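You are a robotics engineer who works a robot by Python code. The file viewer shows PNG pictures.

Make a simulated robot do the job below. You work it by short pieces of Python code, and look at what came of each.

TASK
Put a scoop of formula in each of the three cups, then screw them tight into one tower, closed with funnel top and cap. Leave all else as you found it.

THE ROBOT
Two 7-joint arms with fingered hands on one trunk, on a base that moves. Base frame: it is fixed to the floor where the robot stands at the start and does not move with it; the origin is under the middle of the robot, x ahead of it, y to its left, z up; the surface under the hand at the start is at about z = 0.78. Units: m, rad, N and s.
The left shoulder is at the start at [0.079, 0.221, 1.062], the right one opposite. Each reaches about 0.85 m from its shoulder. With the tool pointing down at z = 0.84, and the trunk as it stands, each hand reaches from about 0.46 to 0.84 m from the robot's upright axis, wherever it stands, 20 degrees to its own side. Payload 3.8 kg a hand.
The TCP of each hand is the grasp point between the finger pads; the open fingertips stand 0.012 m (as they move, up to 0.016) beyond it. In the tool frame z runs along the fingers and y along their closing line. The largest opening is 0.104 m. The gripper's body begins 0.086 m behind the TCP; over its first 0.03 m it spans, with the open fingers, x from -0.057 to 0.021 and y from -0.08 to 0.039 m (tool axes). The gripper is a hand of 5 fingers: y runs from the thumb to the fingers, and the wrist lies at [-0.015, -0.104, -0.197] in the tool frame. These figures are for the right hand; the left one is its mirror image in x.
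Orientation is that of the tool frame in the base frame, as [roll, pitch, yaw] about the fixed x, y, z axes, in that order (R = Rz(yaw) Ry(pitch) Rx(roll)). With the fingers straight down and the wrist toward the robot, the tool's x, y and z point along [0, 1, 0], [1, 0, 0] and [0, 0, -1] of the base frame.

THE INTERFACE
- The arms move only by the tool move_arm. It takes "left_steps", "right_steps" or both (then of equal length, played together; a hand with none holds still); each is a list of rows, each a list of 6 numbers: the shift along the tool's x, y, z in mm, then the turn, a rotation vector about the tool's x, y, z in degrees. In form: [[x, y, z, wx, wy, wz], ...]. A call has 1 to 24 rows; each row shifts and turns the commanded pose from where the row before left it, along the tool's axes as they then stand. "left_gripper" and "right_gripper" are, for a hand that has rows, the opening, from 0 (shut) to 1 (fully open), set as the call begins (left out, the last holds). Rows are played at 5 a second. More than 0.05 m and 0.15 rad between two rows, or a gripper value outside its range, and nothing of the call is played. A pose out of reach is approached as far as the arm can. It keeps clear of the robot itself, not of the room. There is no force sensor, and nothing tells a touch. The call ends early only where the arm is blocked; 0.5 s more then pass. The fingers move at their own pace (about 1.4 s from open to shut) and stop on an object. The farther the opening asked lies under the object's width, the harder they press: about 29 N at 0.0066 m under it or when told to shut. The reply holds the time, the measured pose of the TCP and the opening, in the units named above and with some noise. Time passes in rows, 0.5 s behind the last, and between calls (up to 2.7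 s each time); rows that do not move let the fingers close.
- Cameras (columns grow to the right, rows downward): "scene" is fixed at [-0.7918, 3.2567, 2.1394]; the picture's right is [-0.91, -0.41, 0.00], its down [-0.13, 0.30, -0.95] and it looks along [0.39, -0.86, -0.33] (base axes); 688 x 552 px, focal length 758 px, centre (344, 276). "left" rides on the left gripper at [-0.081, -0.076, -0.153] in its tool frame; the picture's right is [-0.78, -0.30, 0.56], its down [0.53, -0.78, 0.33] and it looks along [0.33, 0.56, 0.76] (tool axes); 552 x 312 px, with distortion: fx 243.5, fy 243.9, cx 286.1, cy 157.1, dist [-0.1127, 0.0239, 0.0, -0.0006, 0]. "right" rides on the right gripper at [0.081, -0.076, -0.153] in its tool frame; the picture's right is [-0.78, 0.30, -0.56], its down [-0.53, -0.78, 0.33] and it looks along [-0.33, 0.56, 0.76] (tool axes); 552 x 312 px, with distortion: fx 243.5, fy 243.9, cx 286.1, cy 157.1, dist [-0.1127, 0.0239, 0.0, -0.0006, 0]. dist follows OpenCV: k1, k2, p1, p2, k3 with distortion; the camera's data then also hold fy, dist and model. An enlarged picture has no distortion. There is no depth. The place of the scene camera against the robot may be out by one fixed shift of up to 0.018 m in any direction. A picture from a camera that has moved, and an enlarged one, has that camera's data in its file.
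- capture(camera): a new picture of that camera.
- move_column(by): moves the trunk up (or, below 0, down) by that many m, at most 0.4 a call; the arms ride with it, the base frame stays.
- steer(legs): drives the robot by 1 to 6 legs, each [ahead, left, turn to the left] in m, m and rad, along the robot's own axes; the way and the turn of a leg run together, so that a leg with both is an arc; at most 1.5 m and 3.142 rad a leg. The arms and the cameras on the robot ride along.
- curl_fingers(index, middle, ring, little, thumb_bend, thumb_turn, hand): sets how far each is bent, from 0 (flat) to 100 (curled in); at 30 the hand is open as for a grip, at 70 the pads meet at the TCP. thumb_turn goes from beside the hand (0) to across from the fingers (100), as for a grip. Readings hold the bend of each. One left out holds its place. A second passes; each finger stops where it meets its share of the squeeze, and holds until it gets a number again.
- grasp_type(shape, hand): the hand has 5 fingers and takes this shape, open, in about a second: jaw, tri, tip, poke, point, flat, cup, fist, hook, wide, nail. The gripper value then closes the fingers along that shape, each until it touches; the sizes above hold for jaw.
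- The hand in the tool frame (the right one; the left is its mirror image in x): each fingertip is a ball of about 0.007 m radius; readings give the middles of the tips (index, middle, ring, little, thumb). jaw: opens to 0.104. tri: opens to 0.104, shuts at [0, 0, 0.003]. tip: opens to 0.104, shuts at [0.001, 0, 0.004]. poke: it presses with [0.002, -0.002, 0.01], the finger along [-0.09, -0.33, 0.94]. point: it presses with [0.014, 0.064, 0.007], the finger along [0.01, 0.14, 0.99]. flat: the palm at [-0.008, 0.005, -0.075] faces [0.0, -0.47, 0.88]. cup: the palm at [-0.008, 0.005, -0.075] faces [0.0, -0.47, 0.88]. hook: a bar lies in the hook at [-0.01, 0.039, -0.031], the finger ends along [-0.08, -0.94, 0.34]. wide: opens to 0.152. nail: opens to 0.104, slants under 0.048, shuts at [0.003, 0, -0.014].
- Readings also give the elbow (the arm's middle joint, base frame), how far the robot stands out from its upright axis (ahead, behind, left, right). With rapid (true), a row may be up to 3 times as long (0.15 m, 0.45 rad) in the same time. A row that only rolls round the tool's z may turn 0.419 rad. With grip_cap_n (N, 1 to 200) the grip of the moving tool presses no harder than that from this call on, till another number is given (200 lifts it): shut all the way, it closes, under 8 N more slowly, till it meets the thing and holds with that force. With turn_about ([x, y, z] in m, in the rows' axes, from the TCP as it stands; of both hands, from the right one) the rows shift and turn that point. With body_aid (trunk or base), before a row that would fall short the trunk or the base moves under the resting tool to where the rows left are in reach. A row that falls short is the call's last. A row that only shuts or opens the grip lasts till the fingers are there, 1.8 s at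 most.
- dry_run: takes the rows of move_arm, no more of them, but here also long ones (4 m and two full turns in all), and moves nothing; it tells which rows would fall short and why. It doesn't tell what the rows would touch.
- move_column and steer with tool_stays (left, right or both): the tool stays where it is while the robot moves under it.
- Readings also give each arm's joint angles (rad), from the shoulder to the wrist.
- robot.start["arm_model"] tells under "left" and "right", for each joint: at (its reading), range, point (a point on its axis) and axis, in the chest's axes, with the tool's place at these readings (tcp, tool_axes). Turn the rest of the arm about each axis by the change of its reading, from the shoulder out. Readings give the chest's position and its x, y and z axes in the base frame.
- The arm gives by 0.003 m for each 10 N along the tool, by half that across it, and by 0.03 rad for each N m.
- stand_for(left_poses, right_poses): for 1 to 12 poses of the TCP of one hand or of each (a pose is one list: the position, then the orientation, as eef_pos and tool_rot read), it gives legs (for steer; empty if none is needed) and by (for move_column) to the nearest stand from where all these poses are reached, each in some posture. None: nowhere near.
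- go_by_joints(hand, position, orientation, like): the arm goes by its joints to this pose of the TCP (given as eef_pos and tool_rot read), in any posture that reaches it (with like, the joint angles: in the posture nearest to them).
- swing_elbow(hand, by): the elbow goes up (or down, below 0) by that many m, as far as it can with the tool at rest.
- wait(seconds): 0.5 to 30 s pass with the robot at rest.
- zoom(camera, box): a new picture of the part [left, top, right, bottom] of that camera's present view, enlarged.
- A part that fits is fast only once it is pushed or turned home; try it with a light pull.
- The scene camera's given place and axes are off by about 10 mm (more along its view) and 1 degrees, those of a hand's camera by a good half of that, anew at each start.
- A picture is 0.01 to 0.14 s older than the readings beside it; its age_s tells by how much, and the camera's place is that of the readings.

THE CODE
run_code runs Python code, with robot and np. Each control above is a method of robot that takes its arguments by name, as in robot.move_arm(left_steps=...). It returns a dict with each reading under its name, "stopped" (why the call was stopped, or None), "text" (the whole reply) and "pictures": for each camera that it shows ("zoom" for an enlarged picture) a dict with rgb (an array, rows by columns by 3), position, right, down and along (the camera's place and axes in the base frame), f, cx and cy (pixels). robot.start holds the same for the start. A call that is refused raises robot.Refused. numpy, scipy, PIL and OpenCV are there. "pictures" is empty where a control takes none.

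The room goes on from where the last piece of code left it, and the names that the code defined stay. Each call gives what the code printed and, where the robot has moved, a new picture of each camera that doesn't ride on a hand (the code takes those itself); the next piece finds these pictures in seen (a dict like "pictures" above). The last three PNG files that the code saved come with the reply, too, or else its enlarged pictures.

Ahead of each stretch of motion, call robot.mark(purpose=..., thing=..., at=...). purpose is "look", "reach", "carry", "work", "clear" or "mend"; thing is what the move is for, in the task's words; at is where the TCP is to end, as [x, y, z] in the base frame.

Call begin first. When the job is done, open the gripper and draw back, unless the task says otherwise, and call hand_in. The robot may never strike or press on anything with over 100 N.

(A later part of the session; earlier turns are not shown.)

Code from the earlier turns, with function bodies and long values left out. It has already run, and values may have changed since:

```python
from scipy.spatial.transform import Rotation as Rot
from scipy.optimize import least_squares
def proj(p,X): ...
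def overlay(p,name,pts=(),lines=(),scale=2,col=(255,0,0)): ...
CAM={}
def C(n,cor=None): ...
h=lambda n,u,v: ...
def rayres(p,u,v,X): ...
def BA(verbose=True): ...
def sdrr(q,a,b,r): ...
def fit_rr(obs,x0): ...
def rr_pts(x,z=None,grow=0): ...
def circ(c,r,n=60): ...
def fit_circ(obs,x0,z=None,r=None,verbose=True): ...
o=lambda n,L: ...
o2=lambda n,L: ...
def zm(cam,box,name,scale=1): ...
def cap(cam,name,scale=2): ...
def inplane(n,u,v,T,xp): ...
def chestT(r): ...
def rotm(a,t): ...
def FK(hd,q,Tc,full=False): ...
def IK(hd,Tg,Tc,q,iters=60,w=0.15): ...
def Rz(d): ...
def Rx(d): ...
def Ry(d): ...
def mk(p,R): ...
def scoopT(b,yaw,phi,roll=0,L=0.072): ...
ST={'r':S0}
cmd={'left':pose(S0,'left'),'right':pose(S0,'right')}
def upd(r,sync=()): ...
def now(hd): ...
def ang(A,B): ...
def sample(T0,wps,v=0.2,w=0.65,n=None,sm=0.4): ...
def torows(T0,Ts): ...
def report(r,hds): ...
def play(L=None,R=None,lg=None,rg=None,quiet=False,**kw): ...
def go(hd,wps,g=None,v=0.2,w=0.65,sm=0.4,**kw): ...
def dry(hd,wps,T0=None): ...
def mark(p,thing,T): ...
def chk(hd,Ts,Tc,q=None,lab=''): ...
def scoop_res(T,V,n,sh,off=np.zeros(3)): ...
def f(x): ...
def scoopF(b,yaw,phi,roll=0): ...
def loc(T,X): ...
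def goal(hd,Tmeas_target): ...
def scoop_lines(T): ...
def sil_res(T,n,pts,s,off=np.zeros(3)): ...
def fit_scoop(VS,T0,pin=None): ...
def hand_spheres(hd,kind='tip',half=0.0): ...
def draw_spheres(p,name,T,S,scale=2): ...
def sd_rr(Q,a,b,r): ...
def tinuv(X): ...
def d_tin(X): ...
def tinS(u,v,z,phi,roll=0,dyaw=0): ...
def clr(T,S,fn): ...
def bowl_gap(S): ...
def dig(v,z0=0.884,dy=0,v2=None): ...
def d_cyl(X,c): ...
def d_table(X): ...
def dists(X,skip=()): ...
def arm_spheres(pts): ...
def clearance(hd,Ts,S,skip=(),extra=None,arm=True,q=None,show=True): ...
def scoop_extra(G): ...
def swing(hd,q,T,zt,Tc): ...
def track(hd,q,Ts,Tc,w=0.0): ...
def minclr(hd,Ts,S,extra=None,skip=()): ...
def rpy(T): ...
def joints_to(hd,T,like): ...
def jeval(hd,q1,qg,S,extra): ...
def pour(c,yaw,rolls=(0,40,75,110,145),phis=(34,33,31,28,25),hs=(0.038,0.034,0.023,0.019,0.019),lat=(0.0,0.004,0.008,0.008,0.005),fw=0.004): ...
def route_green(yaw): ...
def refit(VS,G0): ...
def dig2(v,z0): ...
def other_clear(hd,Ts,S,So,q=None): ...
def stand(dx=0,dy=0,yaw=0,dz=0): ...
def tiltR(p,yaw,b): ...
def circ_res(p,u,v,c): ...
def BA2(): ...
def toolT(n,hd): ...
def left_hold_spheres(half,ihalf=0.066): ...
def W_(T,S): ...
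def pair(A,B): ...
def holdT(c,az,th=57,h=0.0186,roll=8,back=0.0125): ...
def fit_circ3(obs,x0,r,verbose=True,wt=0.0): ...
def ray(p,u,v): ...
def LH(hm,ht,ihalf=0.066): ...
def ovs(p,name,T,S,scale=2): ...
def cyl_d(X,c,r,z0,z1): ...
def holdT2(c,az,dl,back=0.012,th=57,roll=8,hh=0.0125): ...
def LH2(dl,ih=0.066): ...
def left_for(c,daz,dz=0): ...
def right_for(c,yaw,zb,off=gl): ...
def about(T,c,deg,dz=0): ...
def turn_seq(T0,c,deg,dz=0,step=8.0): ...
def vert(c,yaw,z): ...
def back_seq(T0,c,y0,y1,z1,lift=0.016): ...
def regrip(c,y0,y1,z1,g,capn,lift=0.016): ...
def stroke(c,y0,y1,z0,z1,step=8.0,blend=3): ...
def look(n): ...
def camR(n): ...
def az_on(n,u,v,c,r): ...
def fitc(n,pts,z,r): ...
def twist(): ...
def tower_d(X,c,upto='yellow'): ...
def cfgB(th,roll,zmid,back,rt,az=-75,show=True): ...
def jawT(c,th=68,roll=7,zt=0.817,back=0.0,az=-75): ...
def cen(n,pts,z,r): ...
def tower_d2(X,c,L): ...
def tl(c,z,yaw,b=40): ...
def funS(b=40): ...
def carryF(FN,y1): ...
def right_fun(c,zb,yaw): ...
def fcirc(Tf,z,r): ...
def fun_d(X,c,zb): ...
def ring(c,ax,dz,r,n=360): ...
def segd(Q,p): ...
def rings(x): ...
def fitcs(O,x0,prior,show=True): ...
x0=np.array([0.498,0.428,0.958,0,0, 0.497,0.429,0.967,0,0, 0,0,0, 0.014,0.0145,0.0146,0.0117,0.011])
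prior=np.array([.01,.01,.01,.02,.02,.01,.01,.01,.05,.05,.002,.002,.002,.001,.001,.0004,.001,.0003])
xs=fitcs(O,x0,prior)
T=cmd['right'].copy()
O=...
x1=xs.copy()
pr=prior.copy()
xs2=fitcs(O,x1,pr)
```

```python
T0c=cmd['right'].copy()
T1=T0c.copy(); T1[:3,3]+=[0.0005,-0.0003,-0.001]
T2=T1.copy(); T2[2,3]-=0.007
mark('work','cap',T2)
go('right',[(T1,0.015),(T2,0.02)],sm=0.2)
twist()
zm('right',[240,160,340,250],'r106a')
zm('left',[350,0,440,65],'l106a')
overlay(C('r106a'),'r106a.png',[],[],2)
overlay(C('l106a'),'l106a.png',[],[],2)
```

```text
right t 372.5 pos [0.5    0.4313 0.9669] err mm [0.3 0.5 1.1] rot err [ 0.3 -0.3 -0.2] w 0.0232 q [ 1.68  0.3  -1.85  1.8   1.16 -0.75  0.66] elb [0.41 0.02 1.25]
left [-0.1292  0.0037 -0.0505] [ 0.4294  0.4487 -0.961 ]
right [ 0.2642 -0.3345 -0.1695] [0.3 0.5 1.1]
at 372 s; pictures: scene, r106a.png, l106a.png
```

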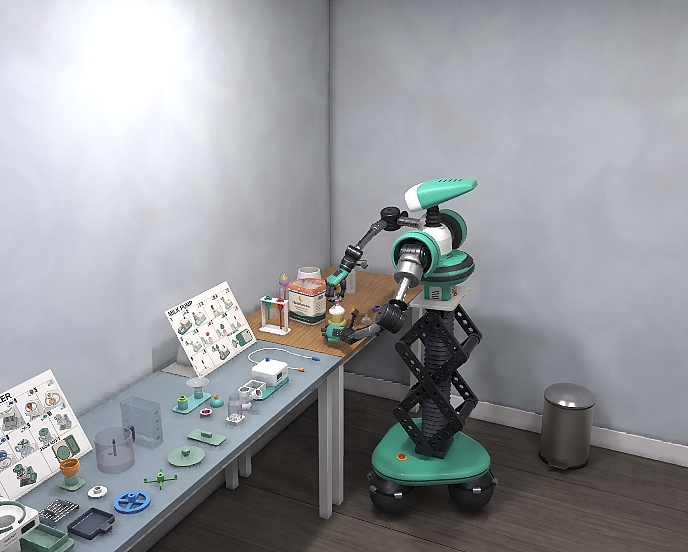

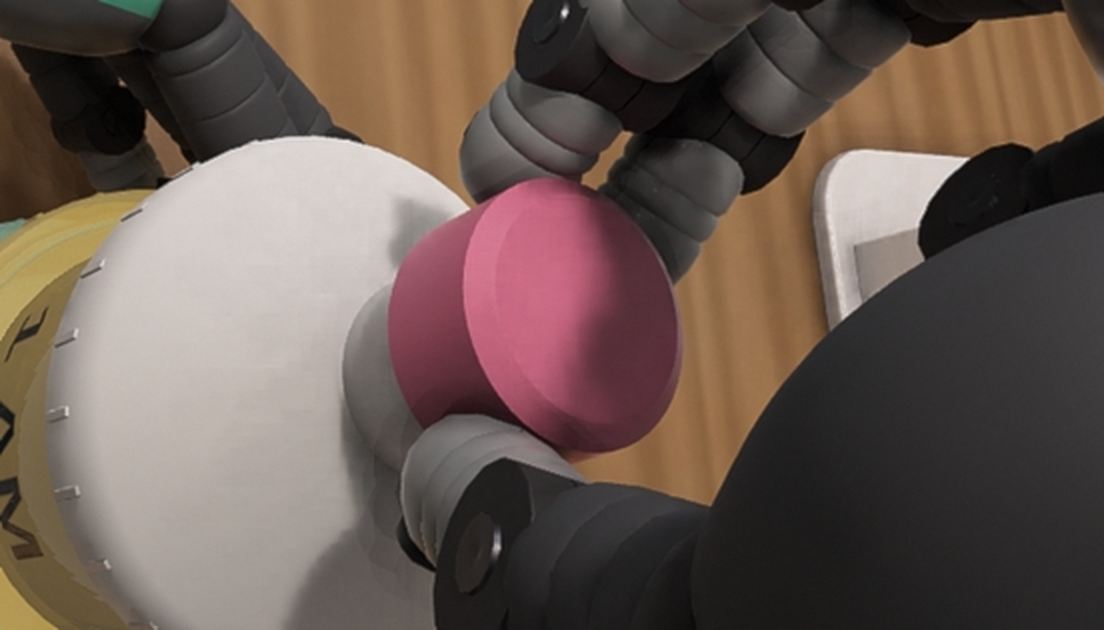

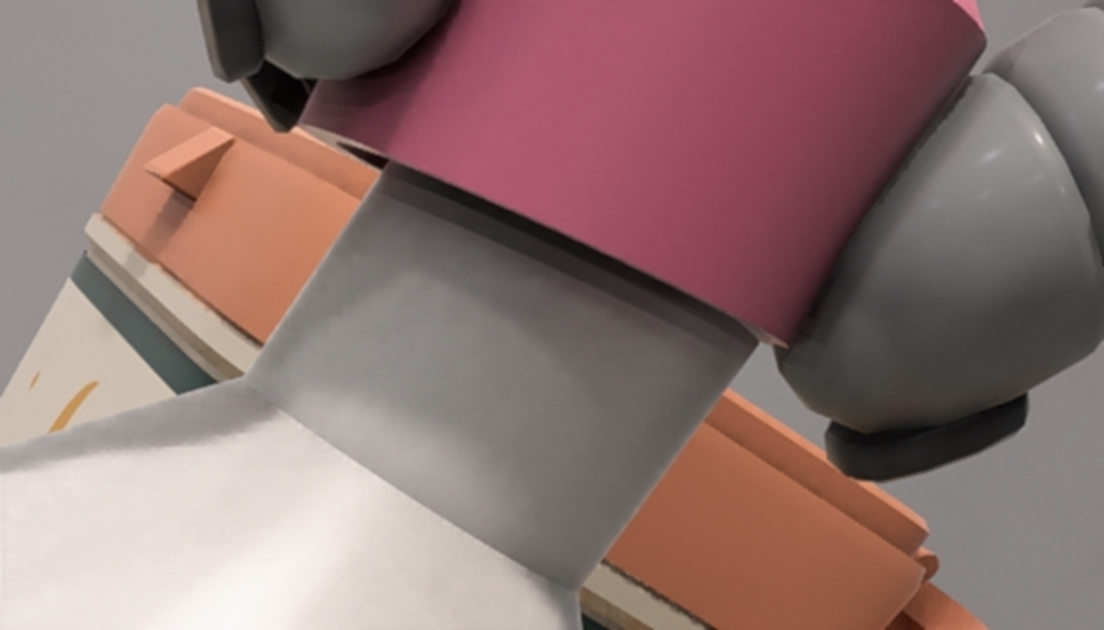

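```python
O={'r106a':dict(ct=[(463,280),(478,225),(510,190),(555,178),(600,195),(655,250),(683,335),(668,400),(635,440),(590,453),(485,375)],cb=[(388,325),(397,275),(420,240),(397,380),(420,425)],sb=[(343,370),(352,328),(374,297),(354,415),(380,452),(400,467)]),
 'l106a':dict(st=[(759,340)],sb=[(247,379),(578,592),(410,497)],cb=[(298,125),(400,162),(500,207),(600,252),(700,301),(788,345),(770,343),(340,152)],ci=[(335,141),(380,166)],ct=[(986,42),(950,0)])}
x1=xs2.copy(); x1[10:13]=0; x1[3:5]=0; x1[13:]=[0.014,0.0137,0.0143,0.0119,0.011]
pr=prior.copy(); pr[13:]=[.0001]*5; pr[8:10]=0.2
xs3=fitcs(O,x1,pr)
print(ST['r']['right_fingertips'])
zm('left',[200,0,480,280],'l106b',2)
```

```text
spout [0.4975 0.4301 0.96  ] [-0.1 -0.3] cap [0.4991 0.4315 0.9587] [-5.6  2.4] cap-spout mm [ 1.57  1.36 -1.31] lo [-2.6  2.8 -0.6] dims [13.98 13.73 14.27 11.95 11.02] rms 0.12
sd mm [0.3282 0.1386 0.1622]
[[0.0077, 0.0168, 0.0034], [-0.0083, 0.017, 0.0035], [-0.024, -0.0046, -0.0644], [-0.0375, -0.0049, -0.0714], [0.001, -0.0175, 0.0022]]
at 372 s; pictures: r106a.png, l106a.png, l106b.png
```

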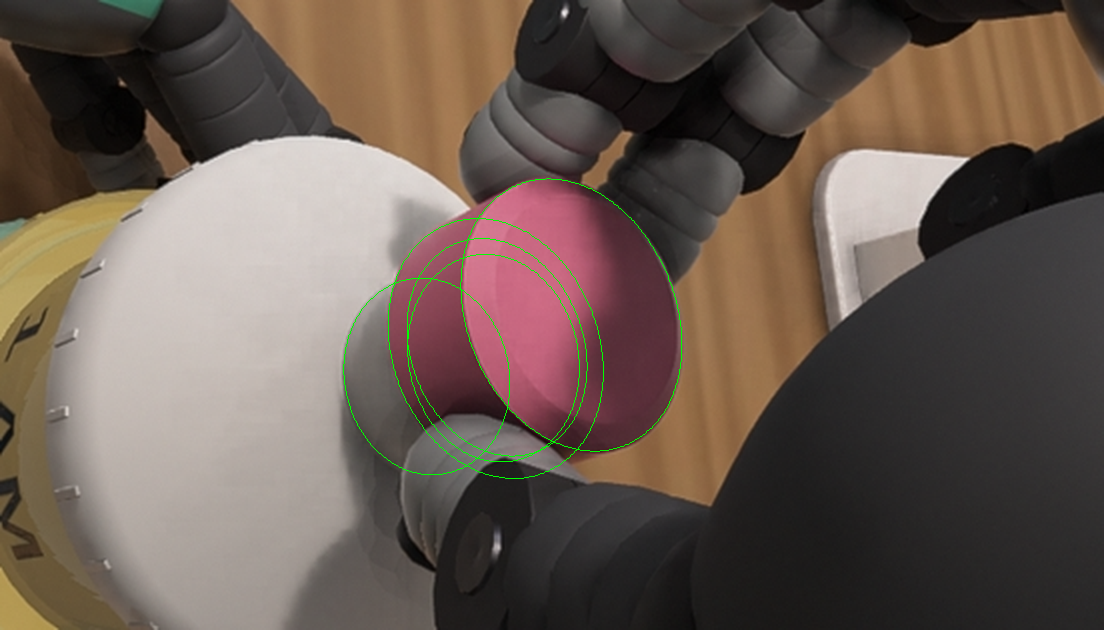

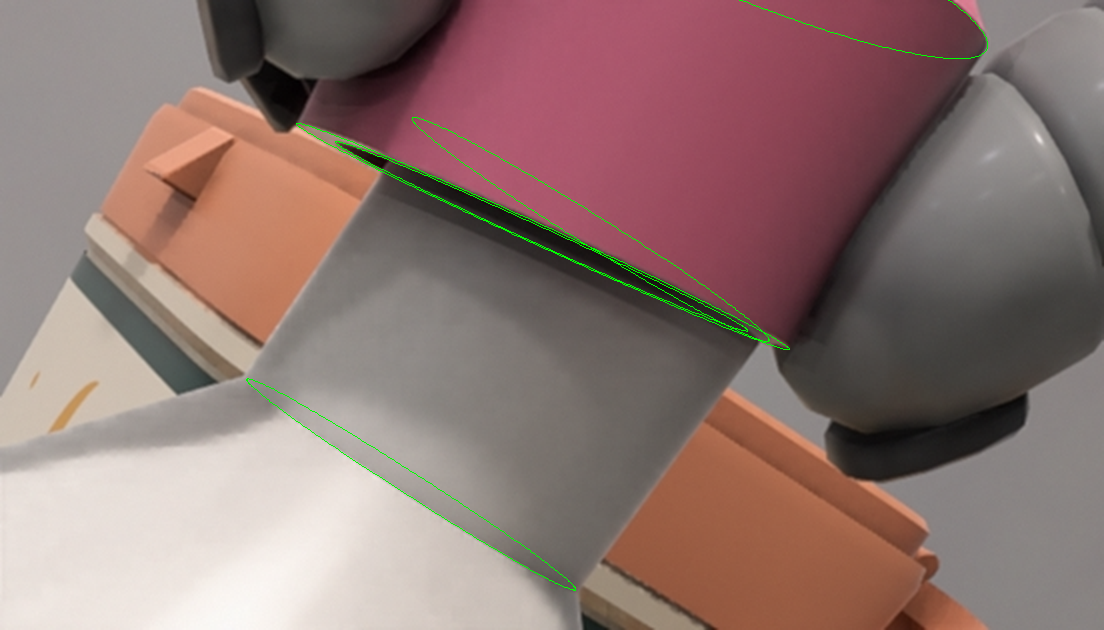

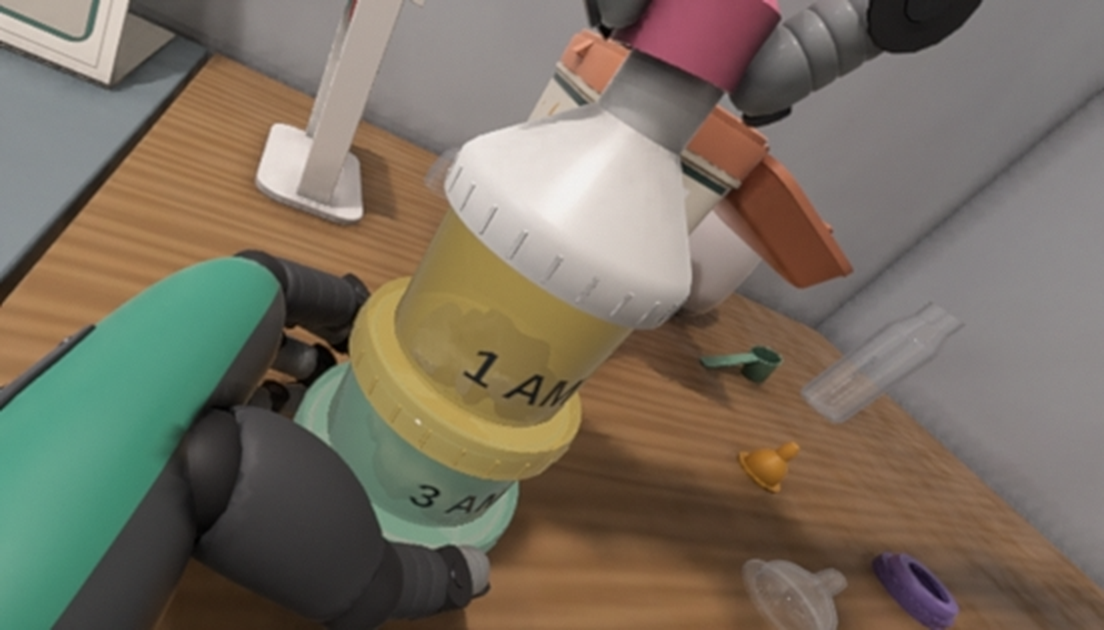

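```python
uf=np.array([np.cos(np.radians(58)),np.sin(np.radians(58)),0])
T=cmd['right'].copy(); T[:3,3]+=-0.0010*uf+[0,0,0.0030]
mark('mend','cap',T)
go('right',[(T,0.015)],sm=0.2)
twist()
zm('right',[240,160,340,250],'r107a')
zm('left',[350,0,440,65],'l107a')
overlay(C('r107a'),'r107a.png',[],[],2)
overlay(C('l107a'),'l107a.png',[],[],2)
```

```text
right t 373.3 pos [0.499  0.4304 0.9681] err mm [-0.2  0.4 -0.7] rot err [ 0.2 -0.3 -0.2] w 0.023 q [ 1.7   0.3  -1.86  1.8   1.17 -0.74  0.67] elb [0.4  0.02 1.26]
left [-0.1292  0.0037 -0.0505] [ 0.4294  0.4487 -0.961 ]
right [ 0.2341 -0.2509 -0.1703] [-0.1701  0.448  -0.7   ]
at 373 s; pictures: scene, r107a.png, l107a.png
```

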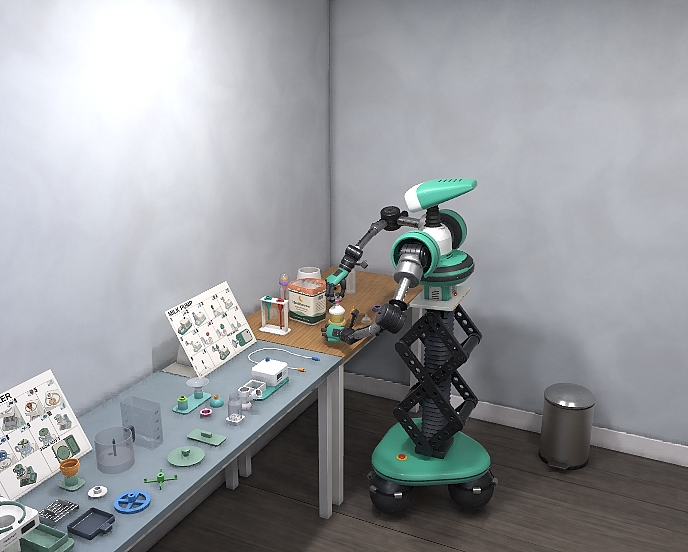

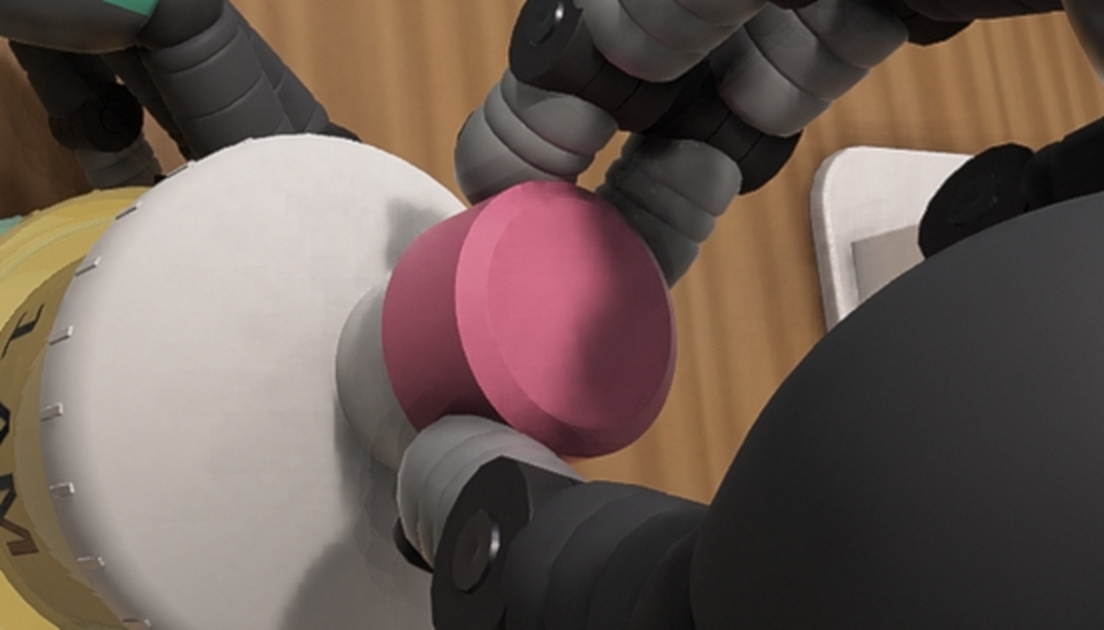

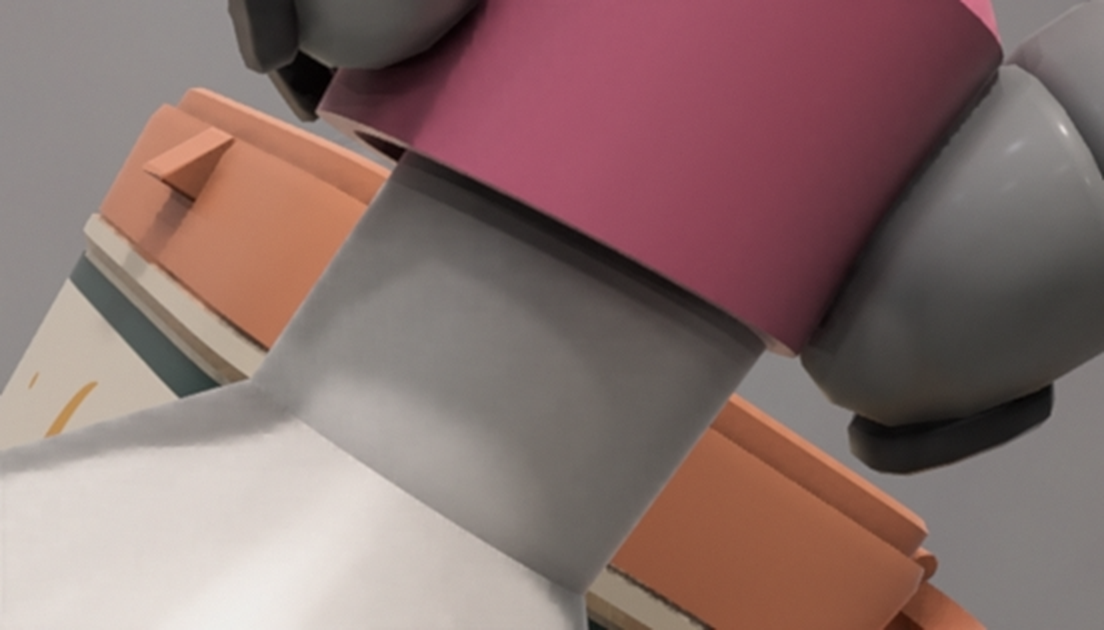

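```python
T=cmd['right'].copy(); T[:3,3]+=[0,0,0.0025]
mark('mend','cap',T)
go('right',[(T,0.015)],sm=0.2)
twist()
zm('right',[240,160,340,250],'r108a')
zm('left',[350,0,440,65],'l108a')
overlay(C('r108a'),'r108a.png',[],[],2)
overlay(C('l108a'),'l108a.png',[],[],2)
```

```text
right t 374.2 pos [0.4995 0.4308 0.9691] err mm [ 0.3  0.8 -2.2] rot err [ 0.1 -0.2 -0.2] w 0.0204 q [ 1.7   0.3  -1.86  1.81  1.17 -0.74  0.67] elb [0.4  0.02 1.26]
left [-0.1292  0.0037 -0.0505] [ 0.6294  0.6487 -0.861 ]
right [ 0.0853 -0.1648 -0.2291] [ 0.3299  0.848  -2.2   ]
at 374 s; pictures: scene, r108a.png, l108a.png
```

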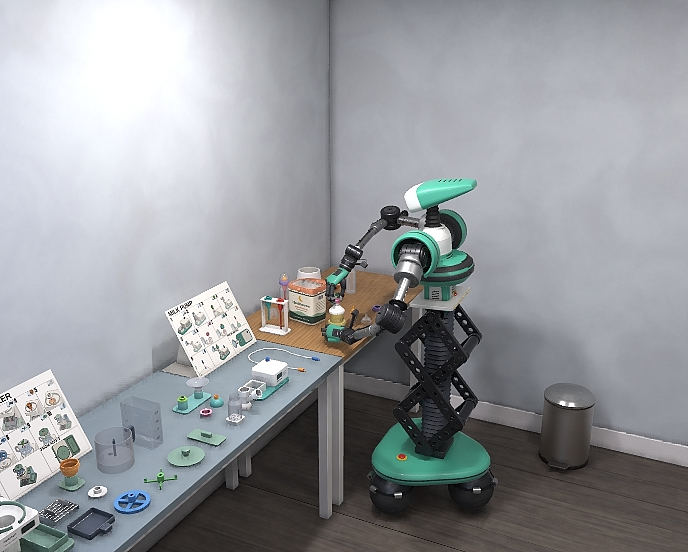

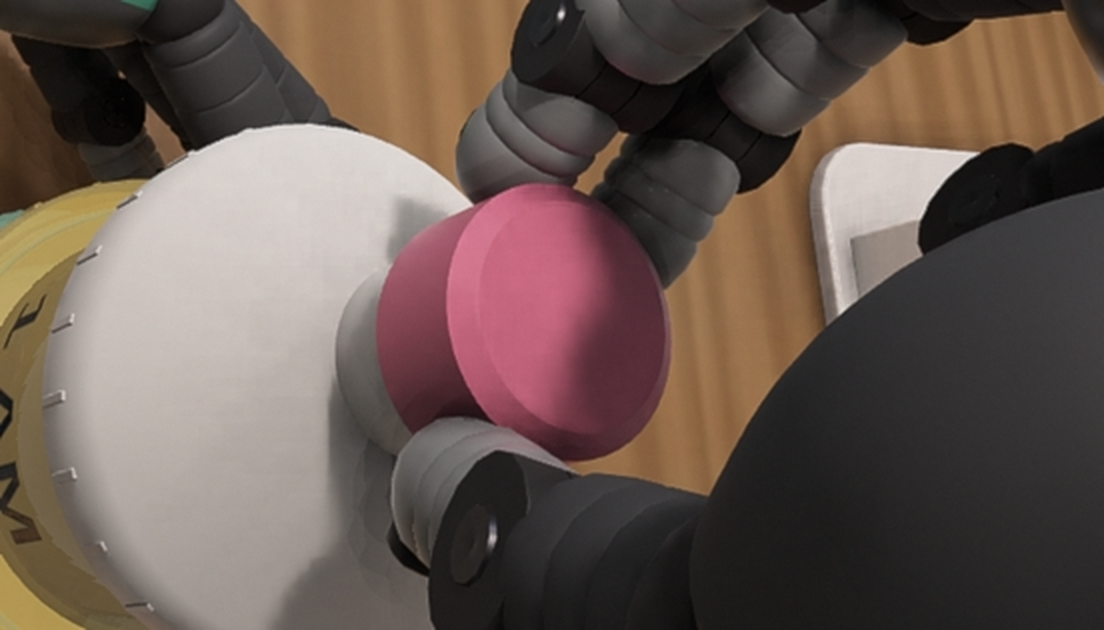

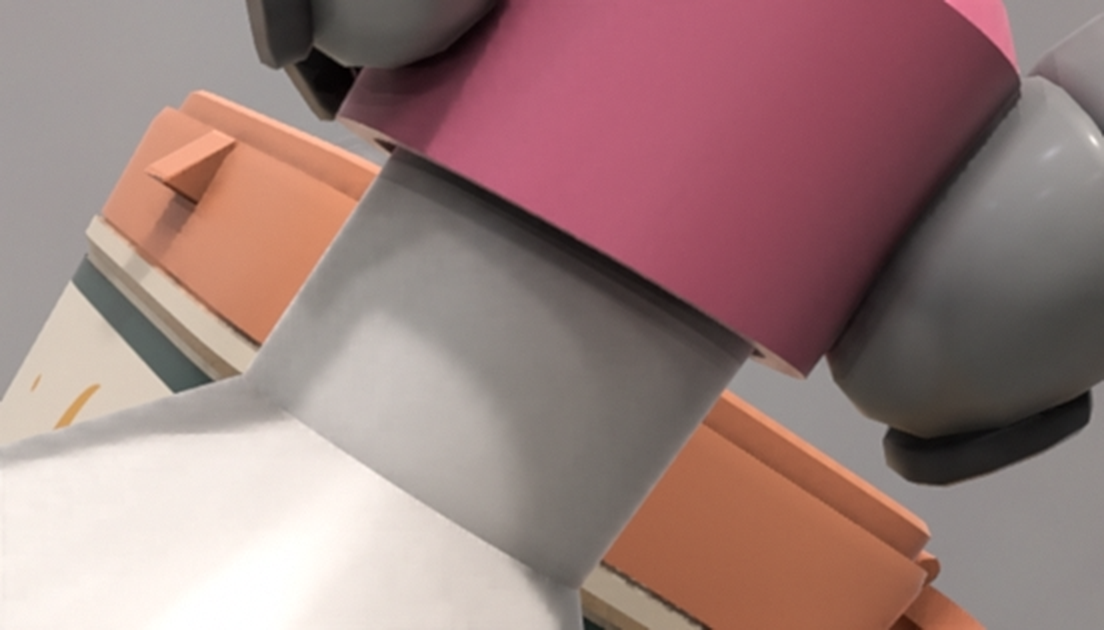

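```python
T=cmd['right'].copy(); T[:3,3]+=[0,0,-0.005]
mark('work','cap',T)
go('right',[(T,0.01)],sm=0.2)
twist()
zm('right',[240,160,340,250],'r109a')
zm('left',[350,0,440,65],'l109a')
overlay(C('r109a'),'r109a.png',[],[],2)
overlay(C('l109a'),'l109a.png',[],[],2)
```

```text
right t 375.3 pos [0.4985 0.4312 0.9635] err mm [-0.7  1.2 -2.8] rot err [ 0.1 -0.2 -0.3] w 0.0209 q [ 1.69  0.3  -1.87  1.8   1.16 -0.74  0.67] elb [0.4  0.02 1.25]
left [-0.1292  0.0037 -0.0505] [ 0.7294  0.7487 -0.961 ]
right [ 0.0851 -0.1649 -0.3437] [-0.6701  1.248  -2.8   ]
at 375 s; pictures: scene, r109a.png, l109a.png
```

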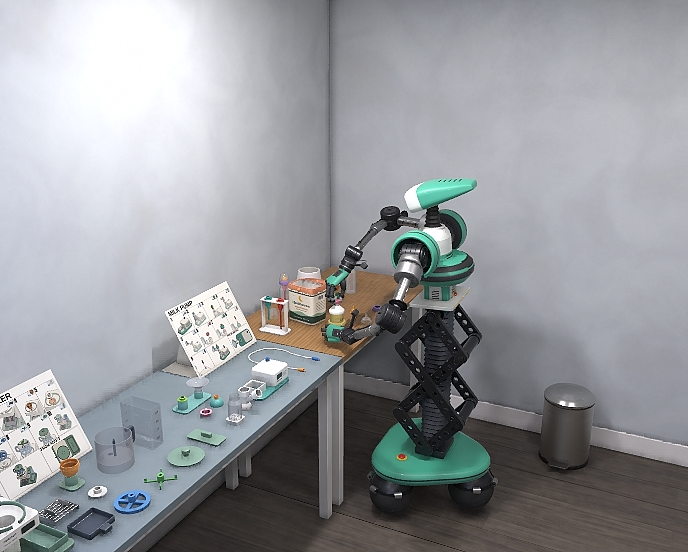

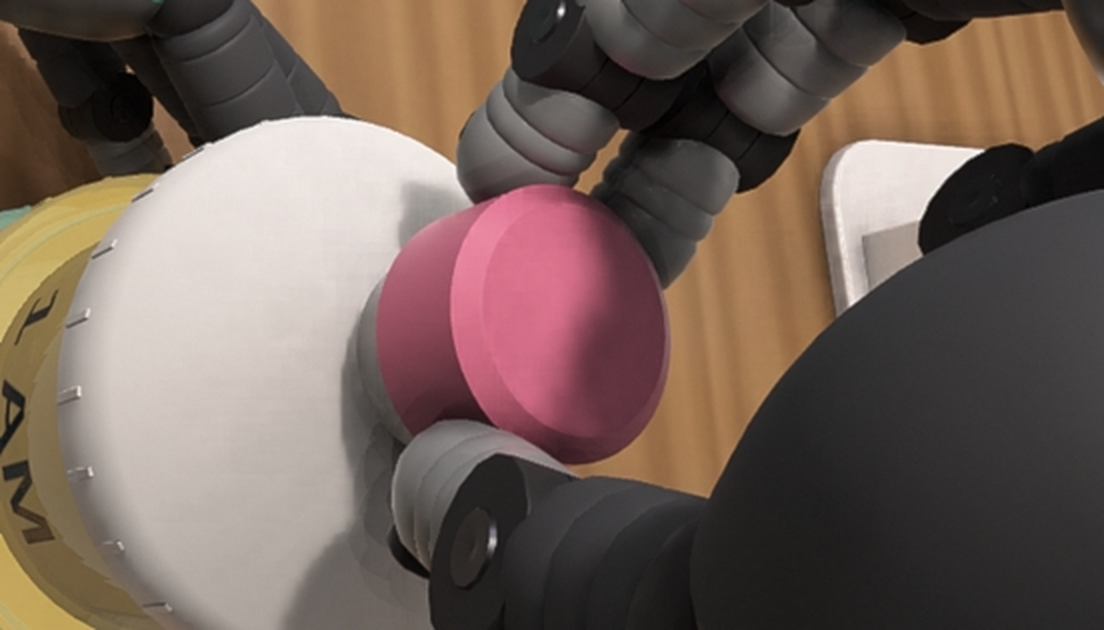

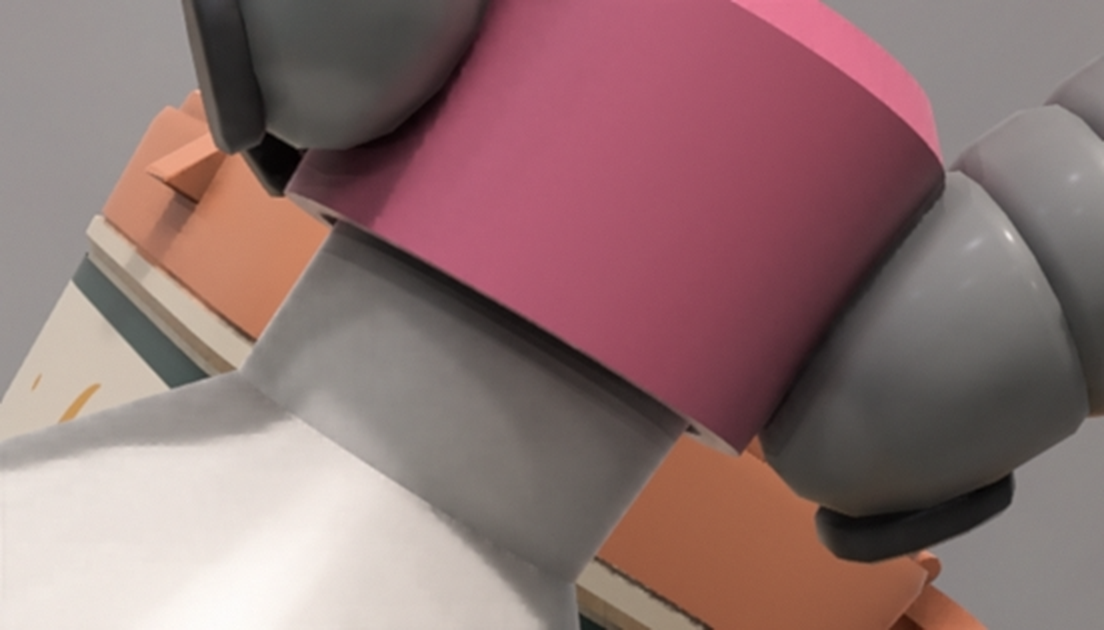

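```python
T=cmd['right'].copy(); T[:3,3]+=[0,0,-0.008]
mark('work','cap',T)
go('right',[(T,0.01)],sm=0.2,g=0.0,grip_cap_n=25)
twist()
zm('right',[240,160,340,250],'r110a')
zm('left',[350,0,440,65],'l110a')
overlay(C('r110a'),'r110a.png',[],[],2)
overlay(C('l110a'),'l110a.png',[],[],2)
```

```text
right t 376.8 pos [0.4979 0.4302 0.9572] err mm [-1.3  0.2 -1.1] rot err [ 0.2 -0.2 -0.2] w 0.0199 q [ 1.68  0.3  -1.87  1.8   1.14 -0.73  0.67] elb [0.4  0.02 1.25]
left [-0.1292  0.0037 -0.0505] [ 0.7294  0.7487 -0.961 ]
right [ 0.1844 -0.2223 -0.2281] [-1.2701  0.248  -1.1   ]
at 377 s; pictures: scene, r110a.png, l110a.png
```

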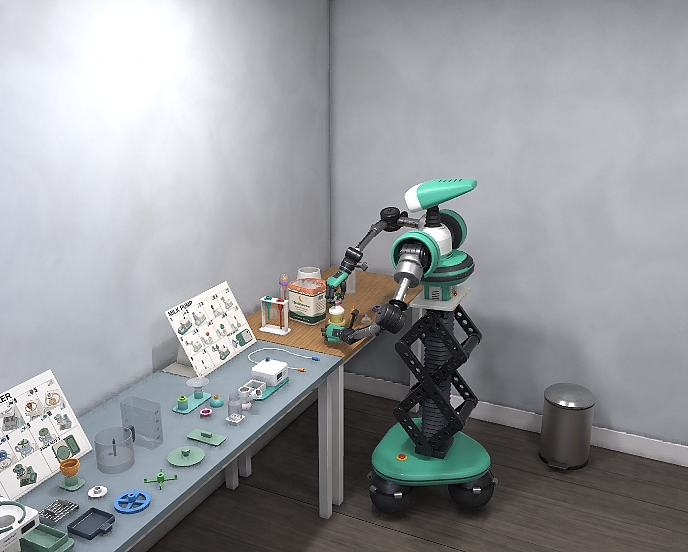

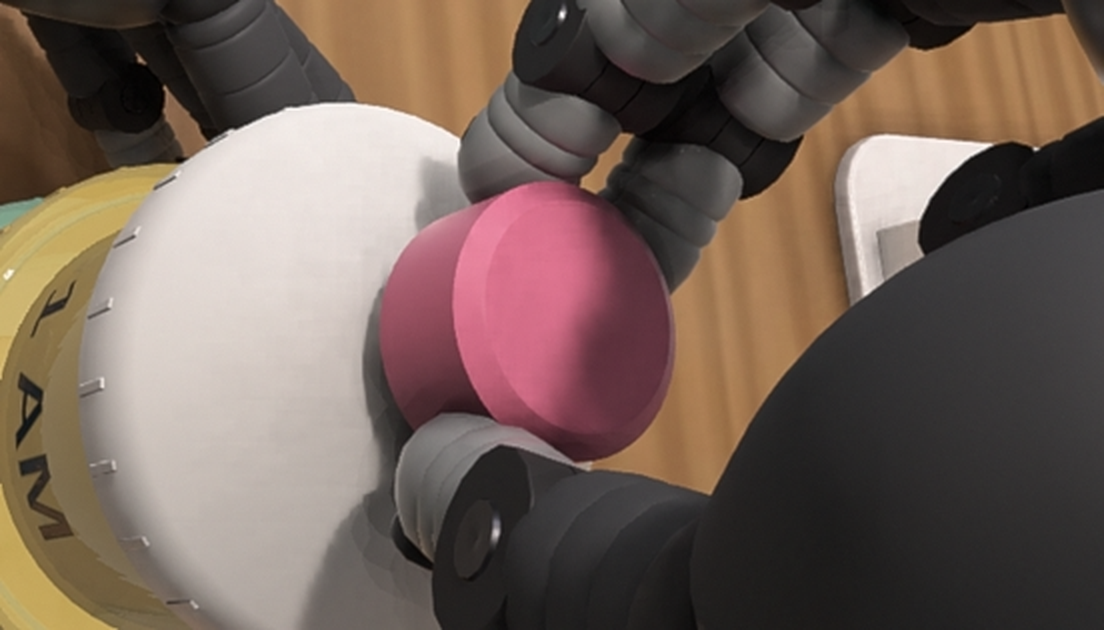

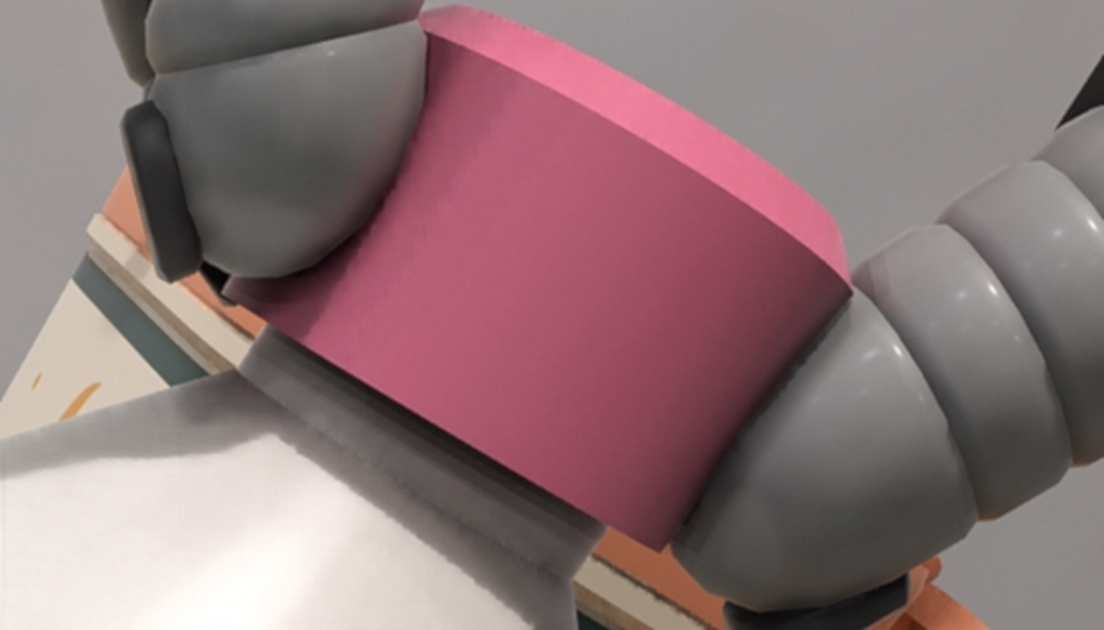

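```python
Tseat=cmd['right'].copy()
T=cmd['right'].copy(); T[:3,3]+=[-0.0002,-0.0003,-0.006]
mark('work','cap',T)
go('right',[(T,0.012)],sm=0.2,g=0.0,grip_cap_n=29)
twist()
zm('right',[240,160,340,250],'r111a')
zm('left',[350,0,440,65],'l111a')
overlay(C('r111a'),'r111a.png',[],[],2)
overlay(C('l111a'),'l111a.png',[],[],2)
print(ST['r']['right_fingertips'])
```

```text
right t 377.8 pos [0.4996 0.4307 0.9575] err mm [0.6 1.  5.2] rot err [ 0.5 -0.5 -0.2] w 0.0171 q [ 1.67  0.3  -1.87  1.79  1.13 -0.73  0.68] elb [0.4  0.02 1.25]
left [-0.1292  0.0037 -0.0505] [ 0.4294  0.7487 -0.861 ]
right [ 0.483  -0.528  -0.2236] [0.6299 1.048  5.2   ]
[[0.011, 0.0159, 0.0029], [-0.0075, 0.015, 0.0028], [-0.024, -0.0046, -0.0644], [-0.0366, -0.0055, -0.0698], [0.0015, -0.0181, 0.0025]]
at 378 s; pictures: scene, r111a.png, l111a.png
```

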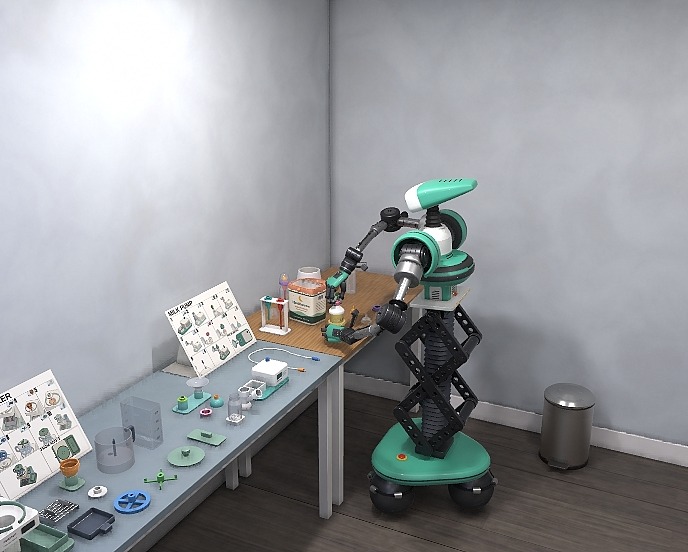

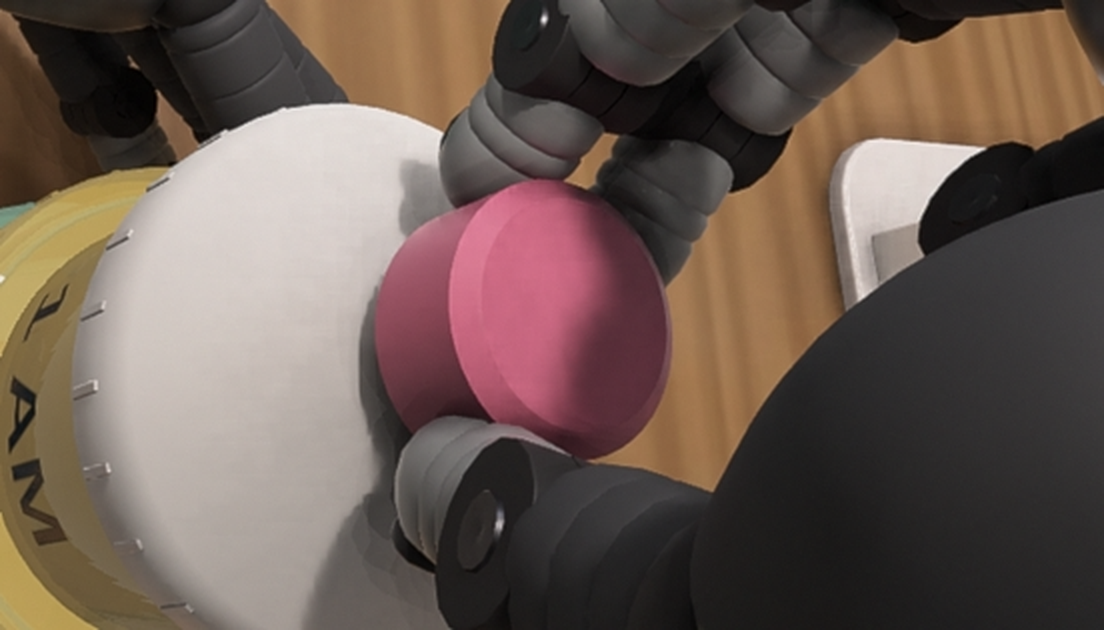

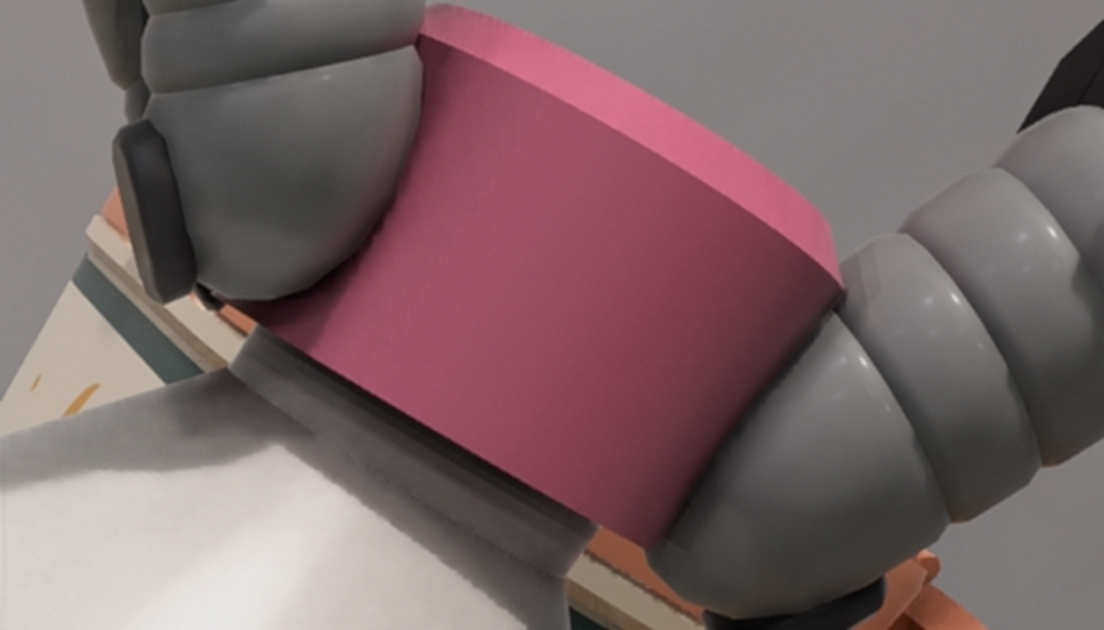

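```python
T=Tseat.copy(); print(T[2,3]); T[2,3]+=0.0035
mark('work','cap',T)
go('right',[(T,0.015)],sm=0.2)
twist()
zm('right',[240,160,340,250],'r112a')
zm('left',[350,0,440,65],'l112a')
overlay(C('r112a'),'r112a.png',[],[],2)
overlay(C('l112a'),'l112a.png',[],[],2)
print(ST['r']['right_fingertips'])
```

```text
0.9582999999999999
right t 379.3 pos [0.4993 0.431  0.9586] err mm [ 0.1  1.  -3.2] rot err [ 0.2 -0.2 -0.2] w 0.0176 q [ 1.67  0.3  -1.87  1.8   1.14 -0.74  0.67] elb [0.41 0.02 1.25]
left [-0.1845  0.1045 -0.1423] [ 0.5294  0.3487 -0.761 ]
right [ 0.2133 -0.1726 -0.1709] [ 0.1299  1.048  -3.2   ]
[[0.0091, 0.0154, 0.0036], [-0.0101, 0.0154, 0.0043], [-0.0255, -0.0043, -0.0664], [-0.0379, -0.006, -0.0703], [0.0008, -0.0184, 0.0023]]
at 379 s; pictures: scene, r112a.png, l112a.png
```

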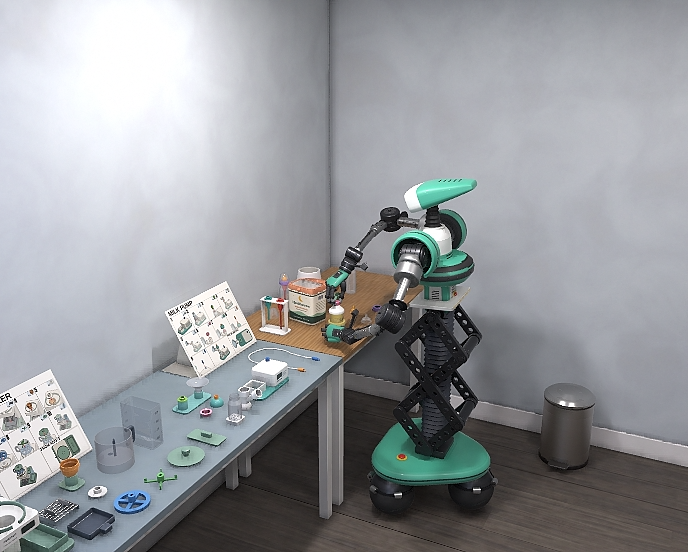

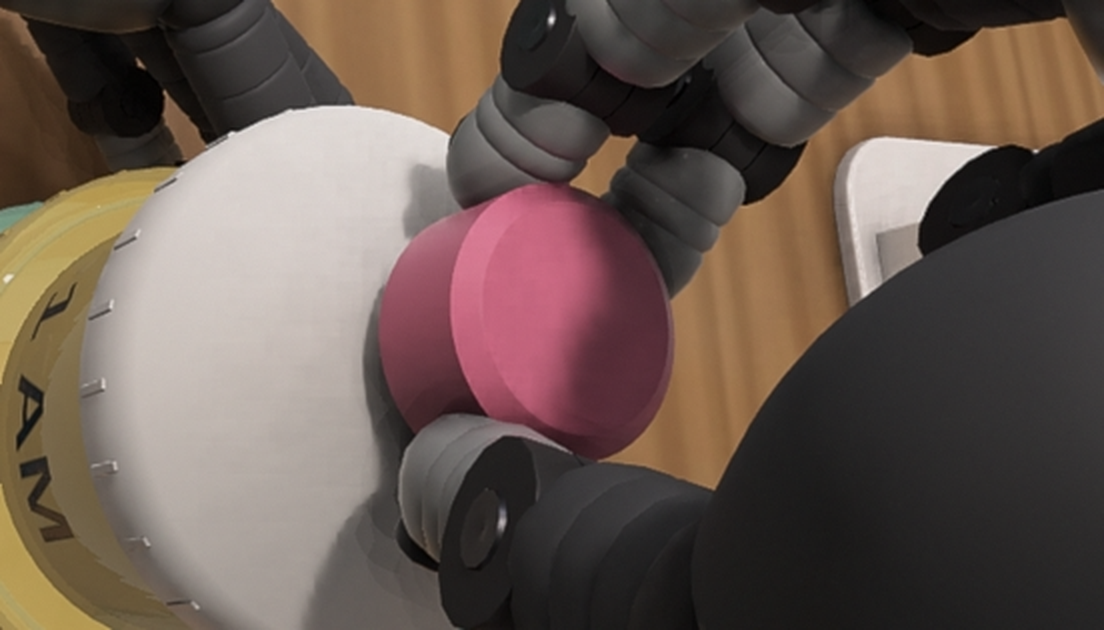

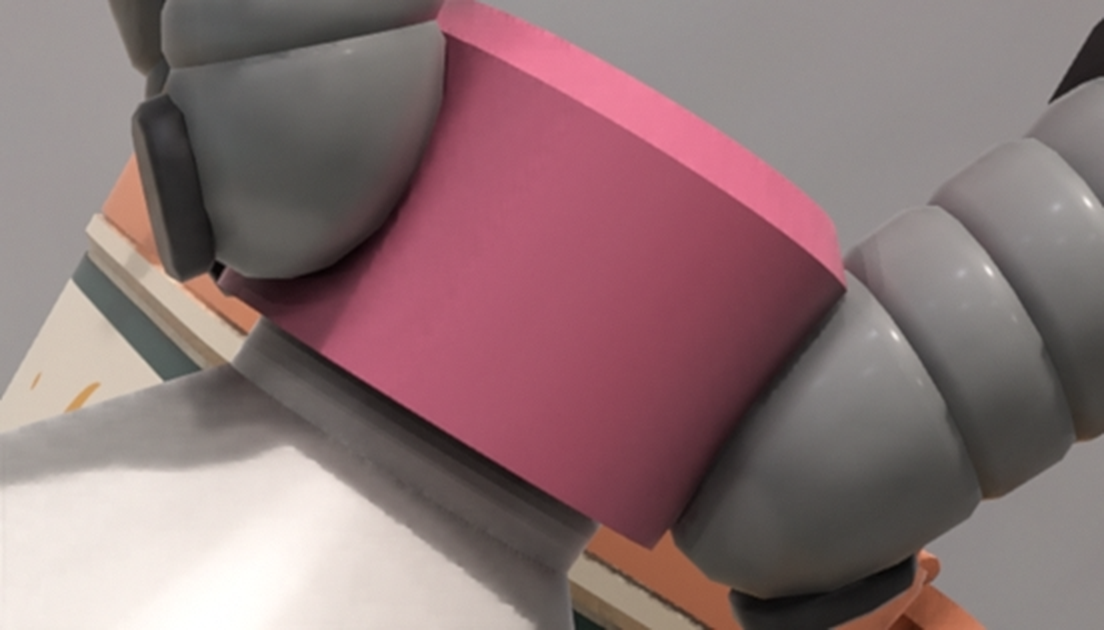

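```python
T=cmd['right'].copy(); T[2,3]+=0.0016
mark('work','cap',T)
go('right',[(T,0.01)],sm=0.2)
twist()
zm('right',[240,160,340,250],'r113a')
zm('left',[350,0,440,65],'l113a')
overlay(C('r113a'),'r113a.png',[],[],2)
overlay(C('l113a'),'l113a.png',[],[],2)
print(ST['r']['right_fingertips'])
```

```text
right t 380.2 pos [0.4998 0.4312 0.9591] err mm [ 0.6  1.2 -4.3] rot err [ 0.2 -0.3 -0.2] w 0.0177 q [ 1.67  0.3  -1.86  1.8   1.15 -0.74  0.67] elb [0.41 0.02 1.25]
left [-0.1292  0.0039 -0.1651] [-0.4706  0.7487  0.439 ]
right [ 0.1558 -0.2718 -0.1707] [ 0.6299  1.248  -4.3   ]
[[0.0077, 0.0159, 0.0037], [-0.0101, 0.0154, 0.0043], [-0.0255, -0.0043, -0.0664], [-0.0375, -0.0052, -0.0711], [0.0009, -0.018, 0.0026]]
at 380 s; pictures: scene, r113a.png, l113a.png
```

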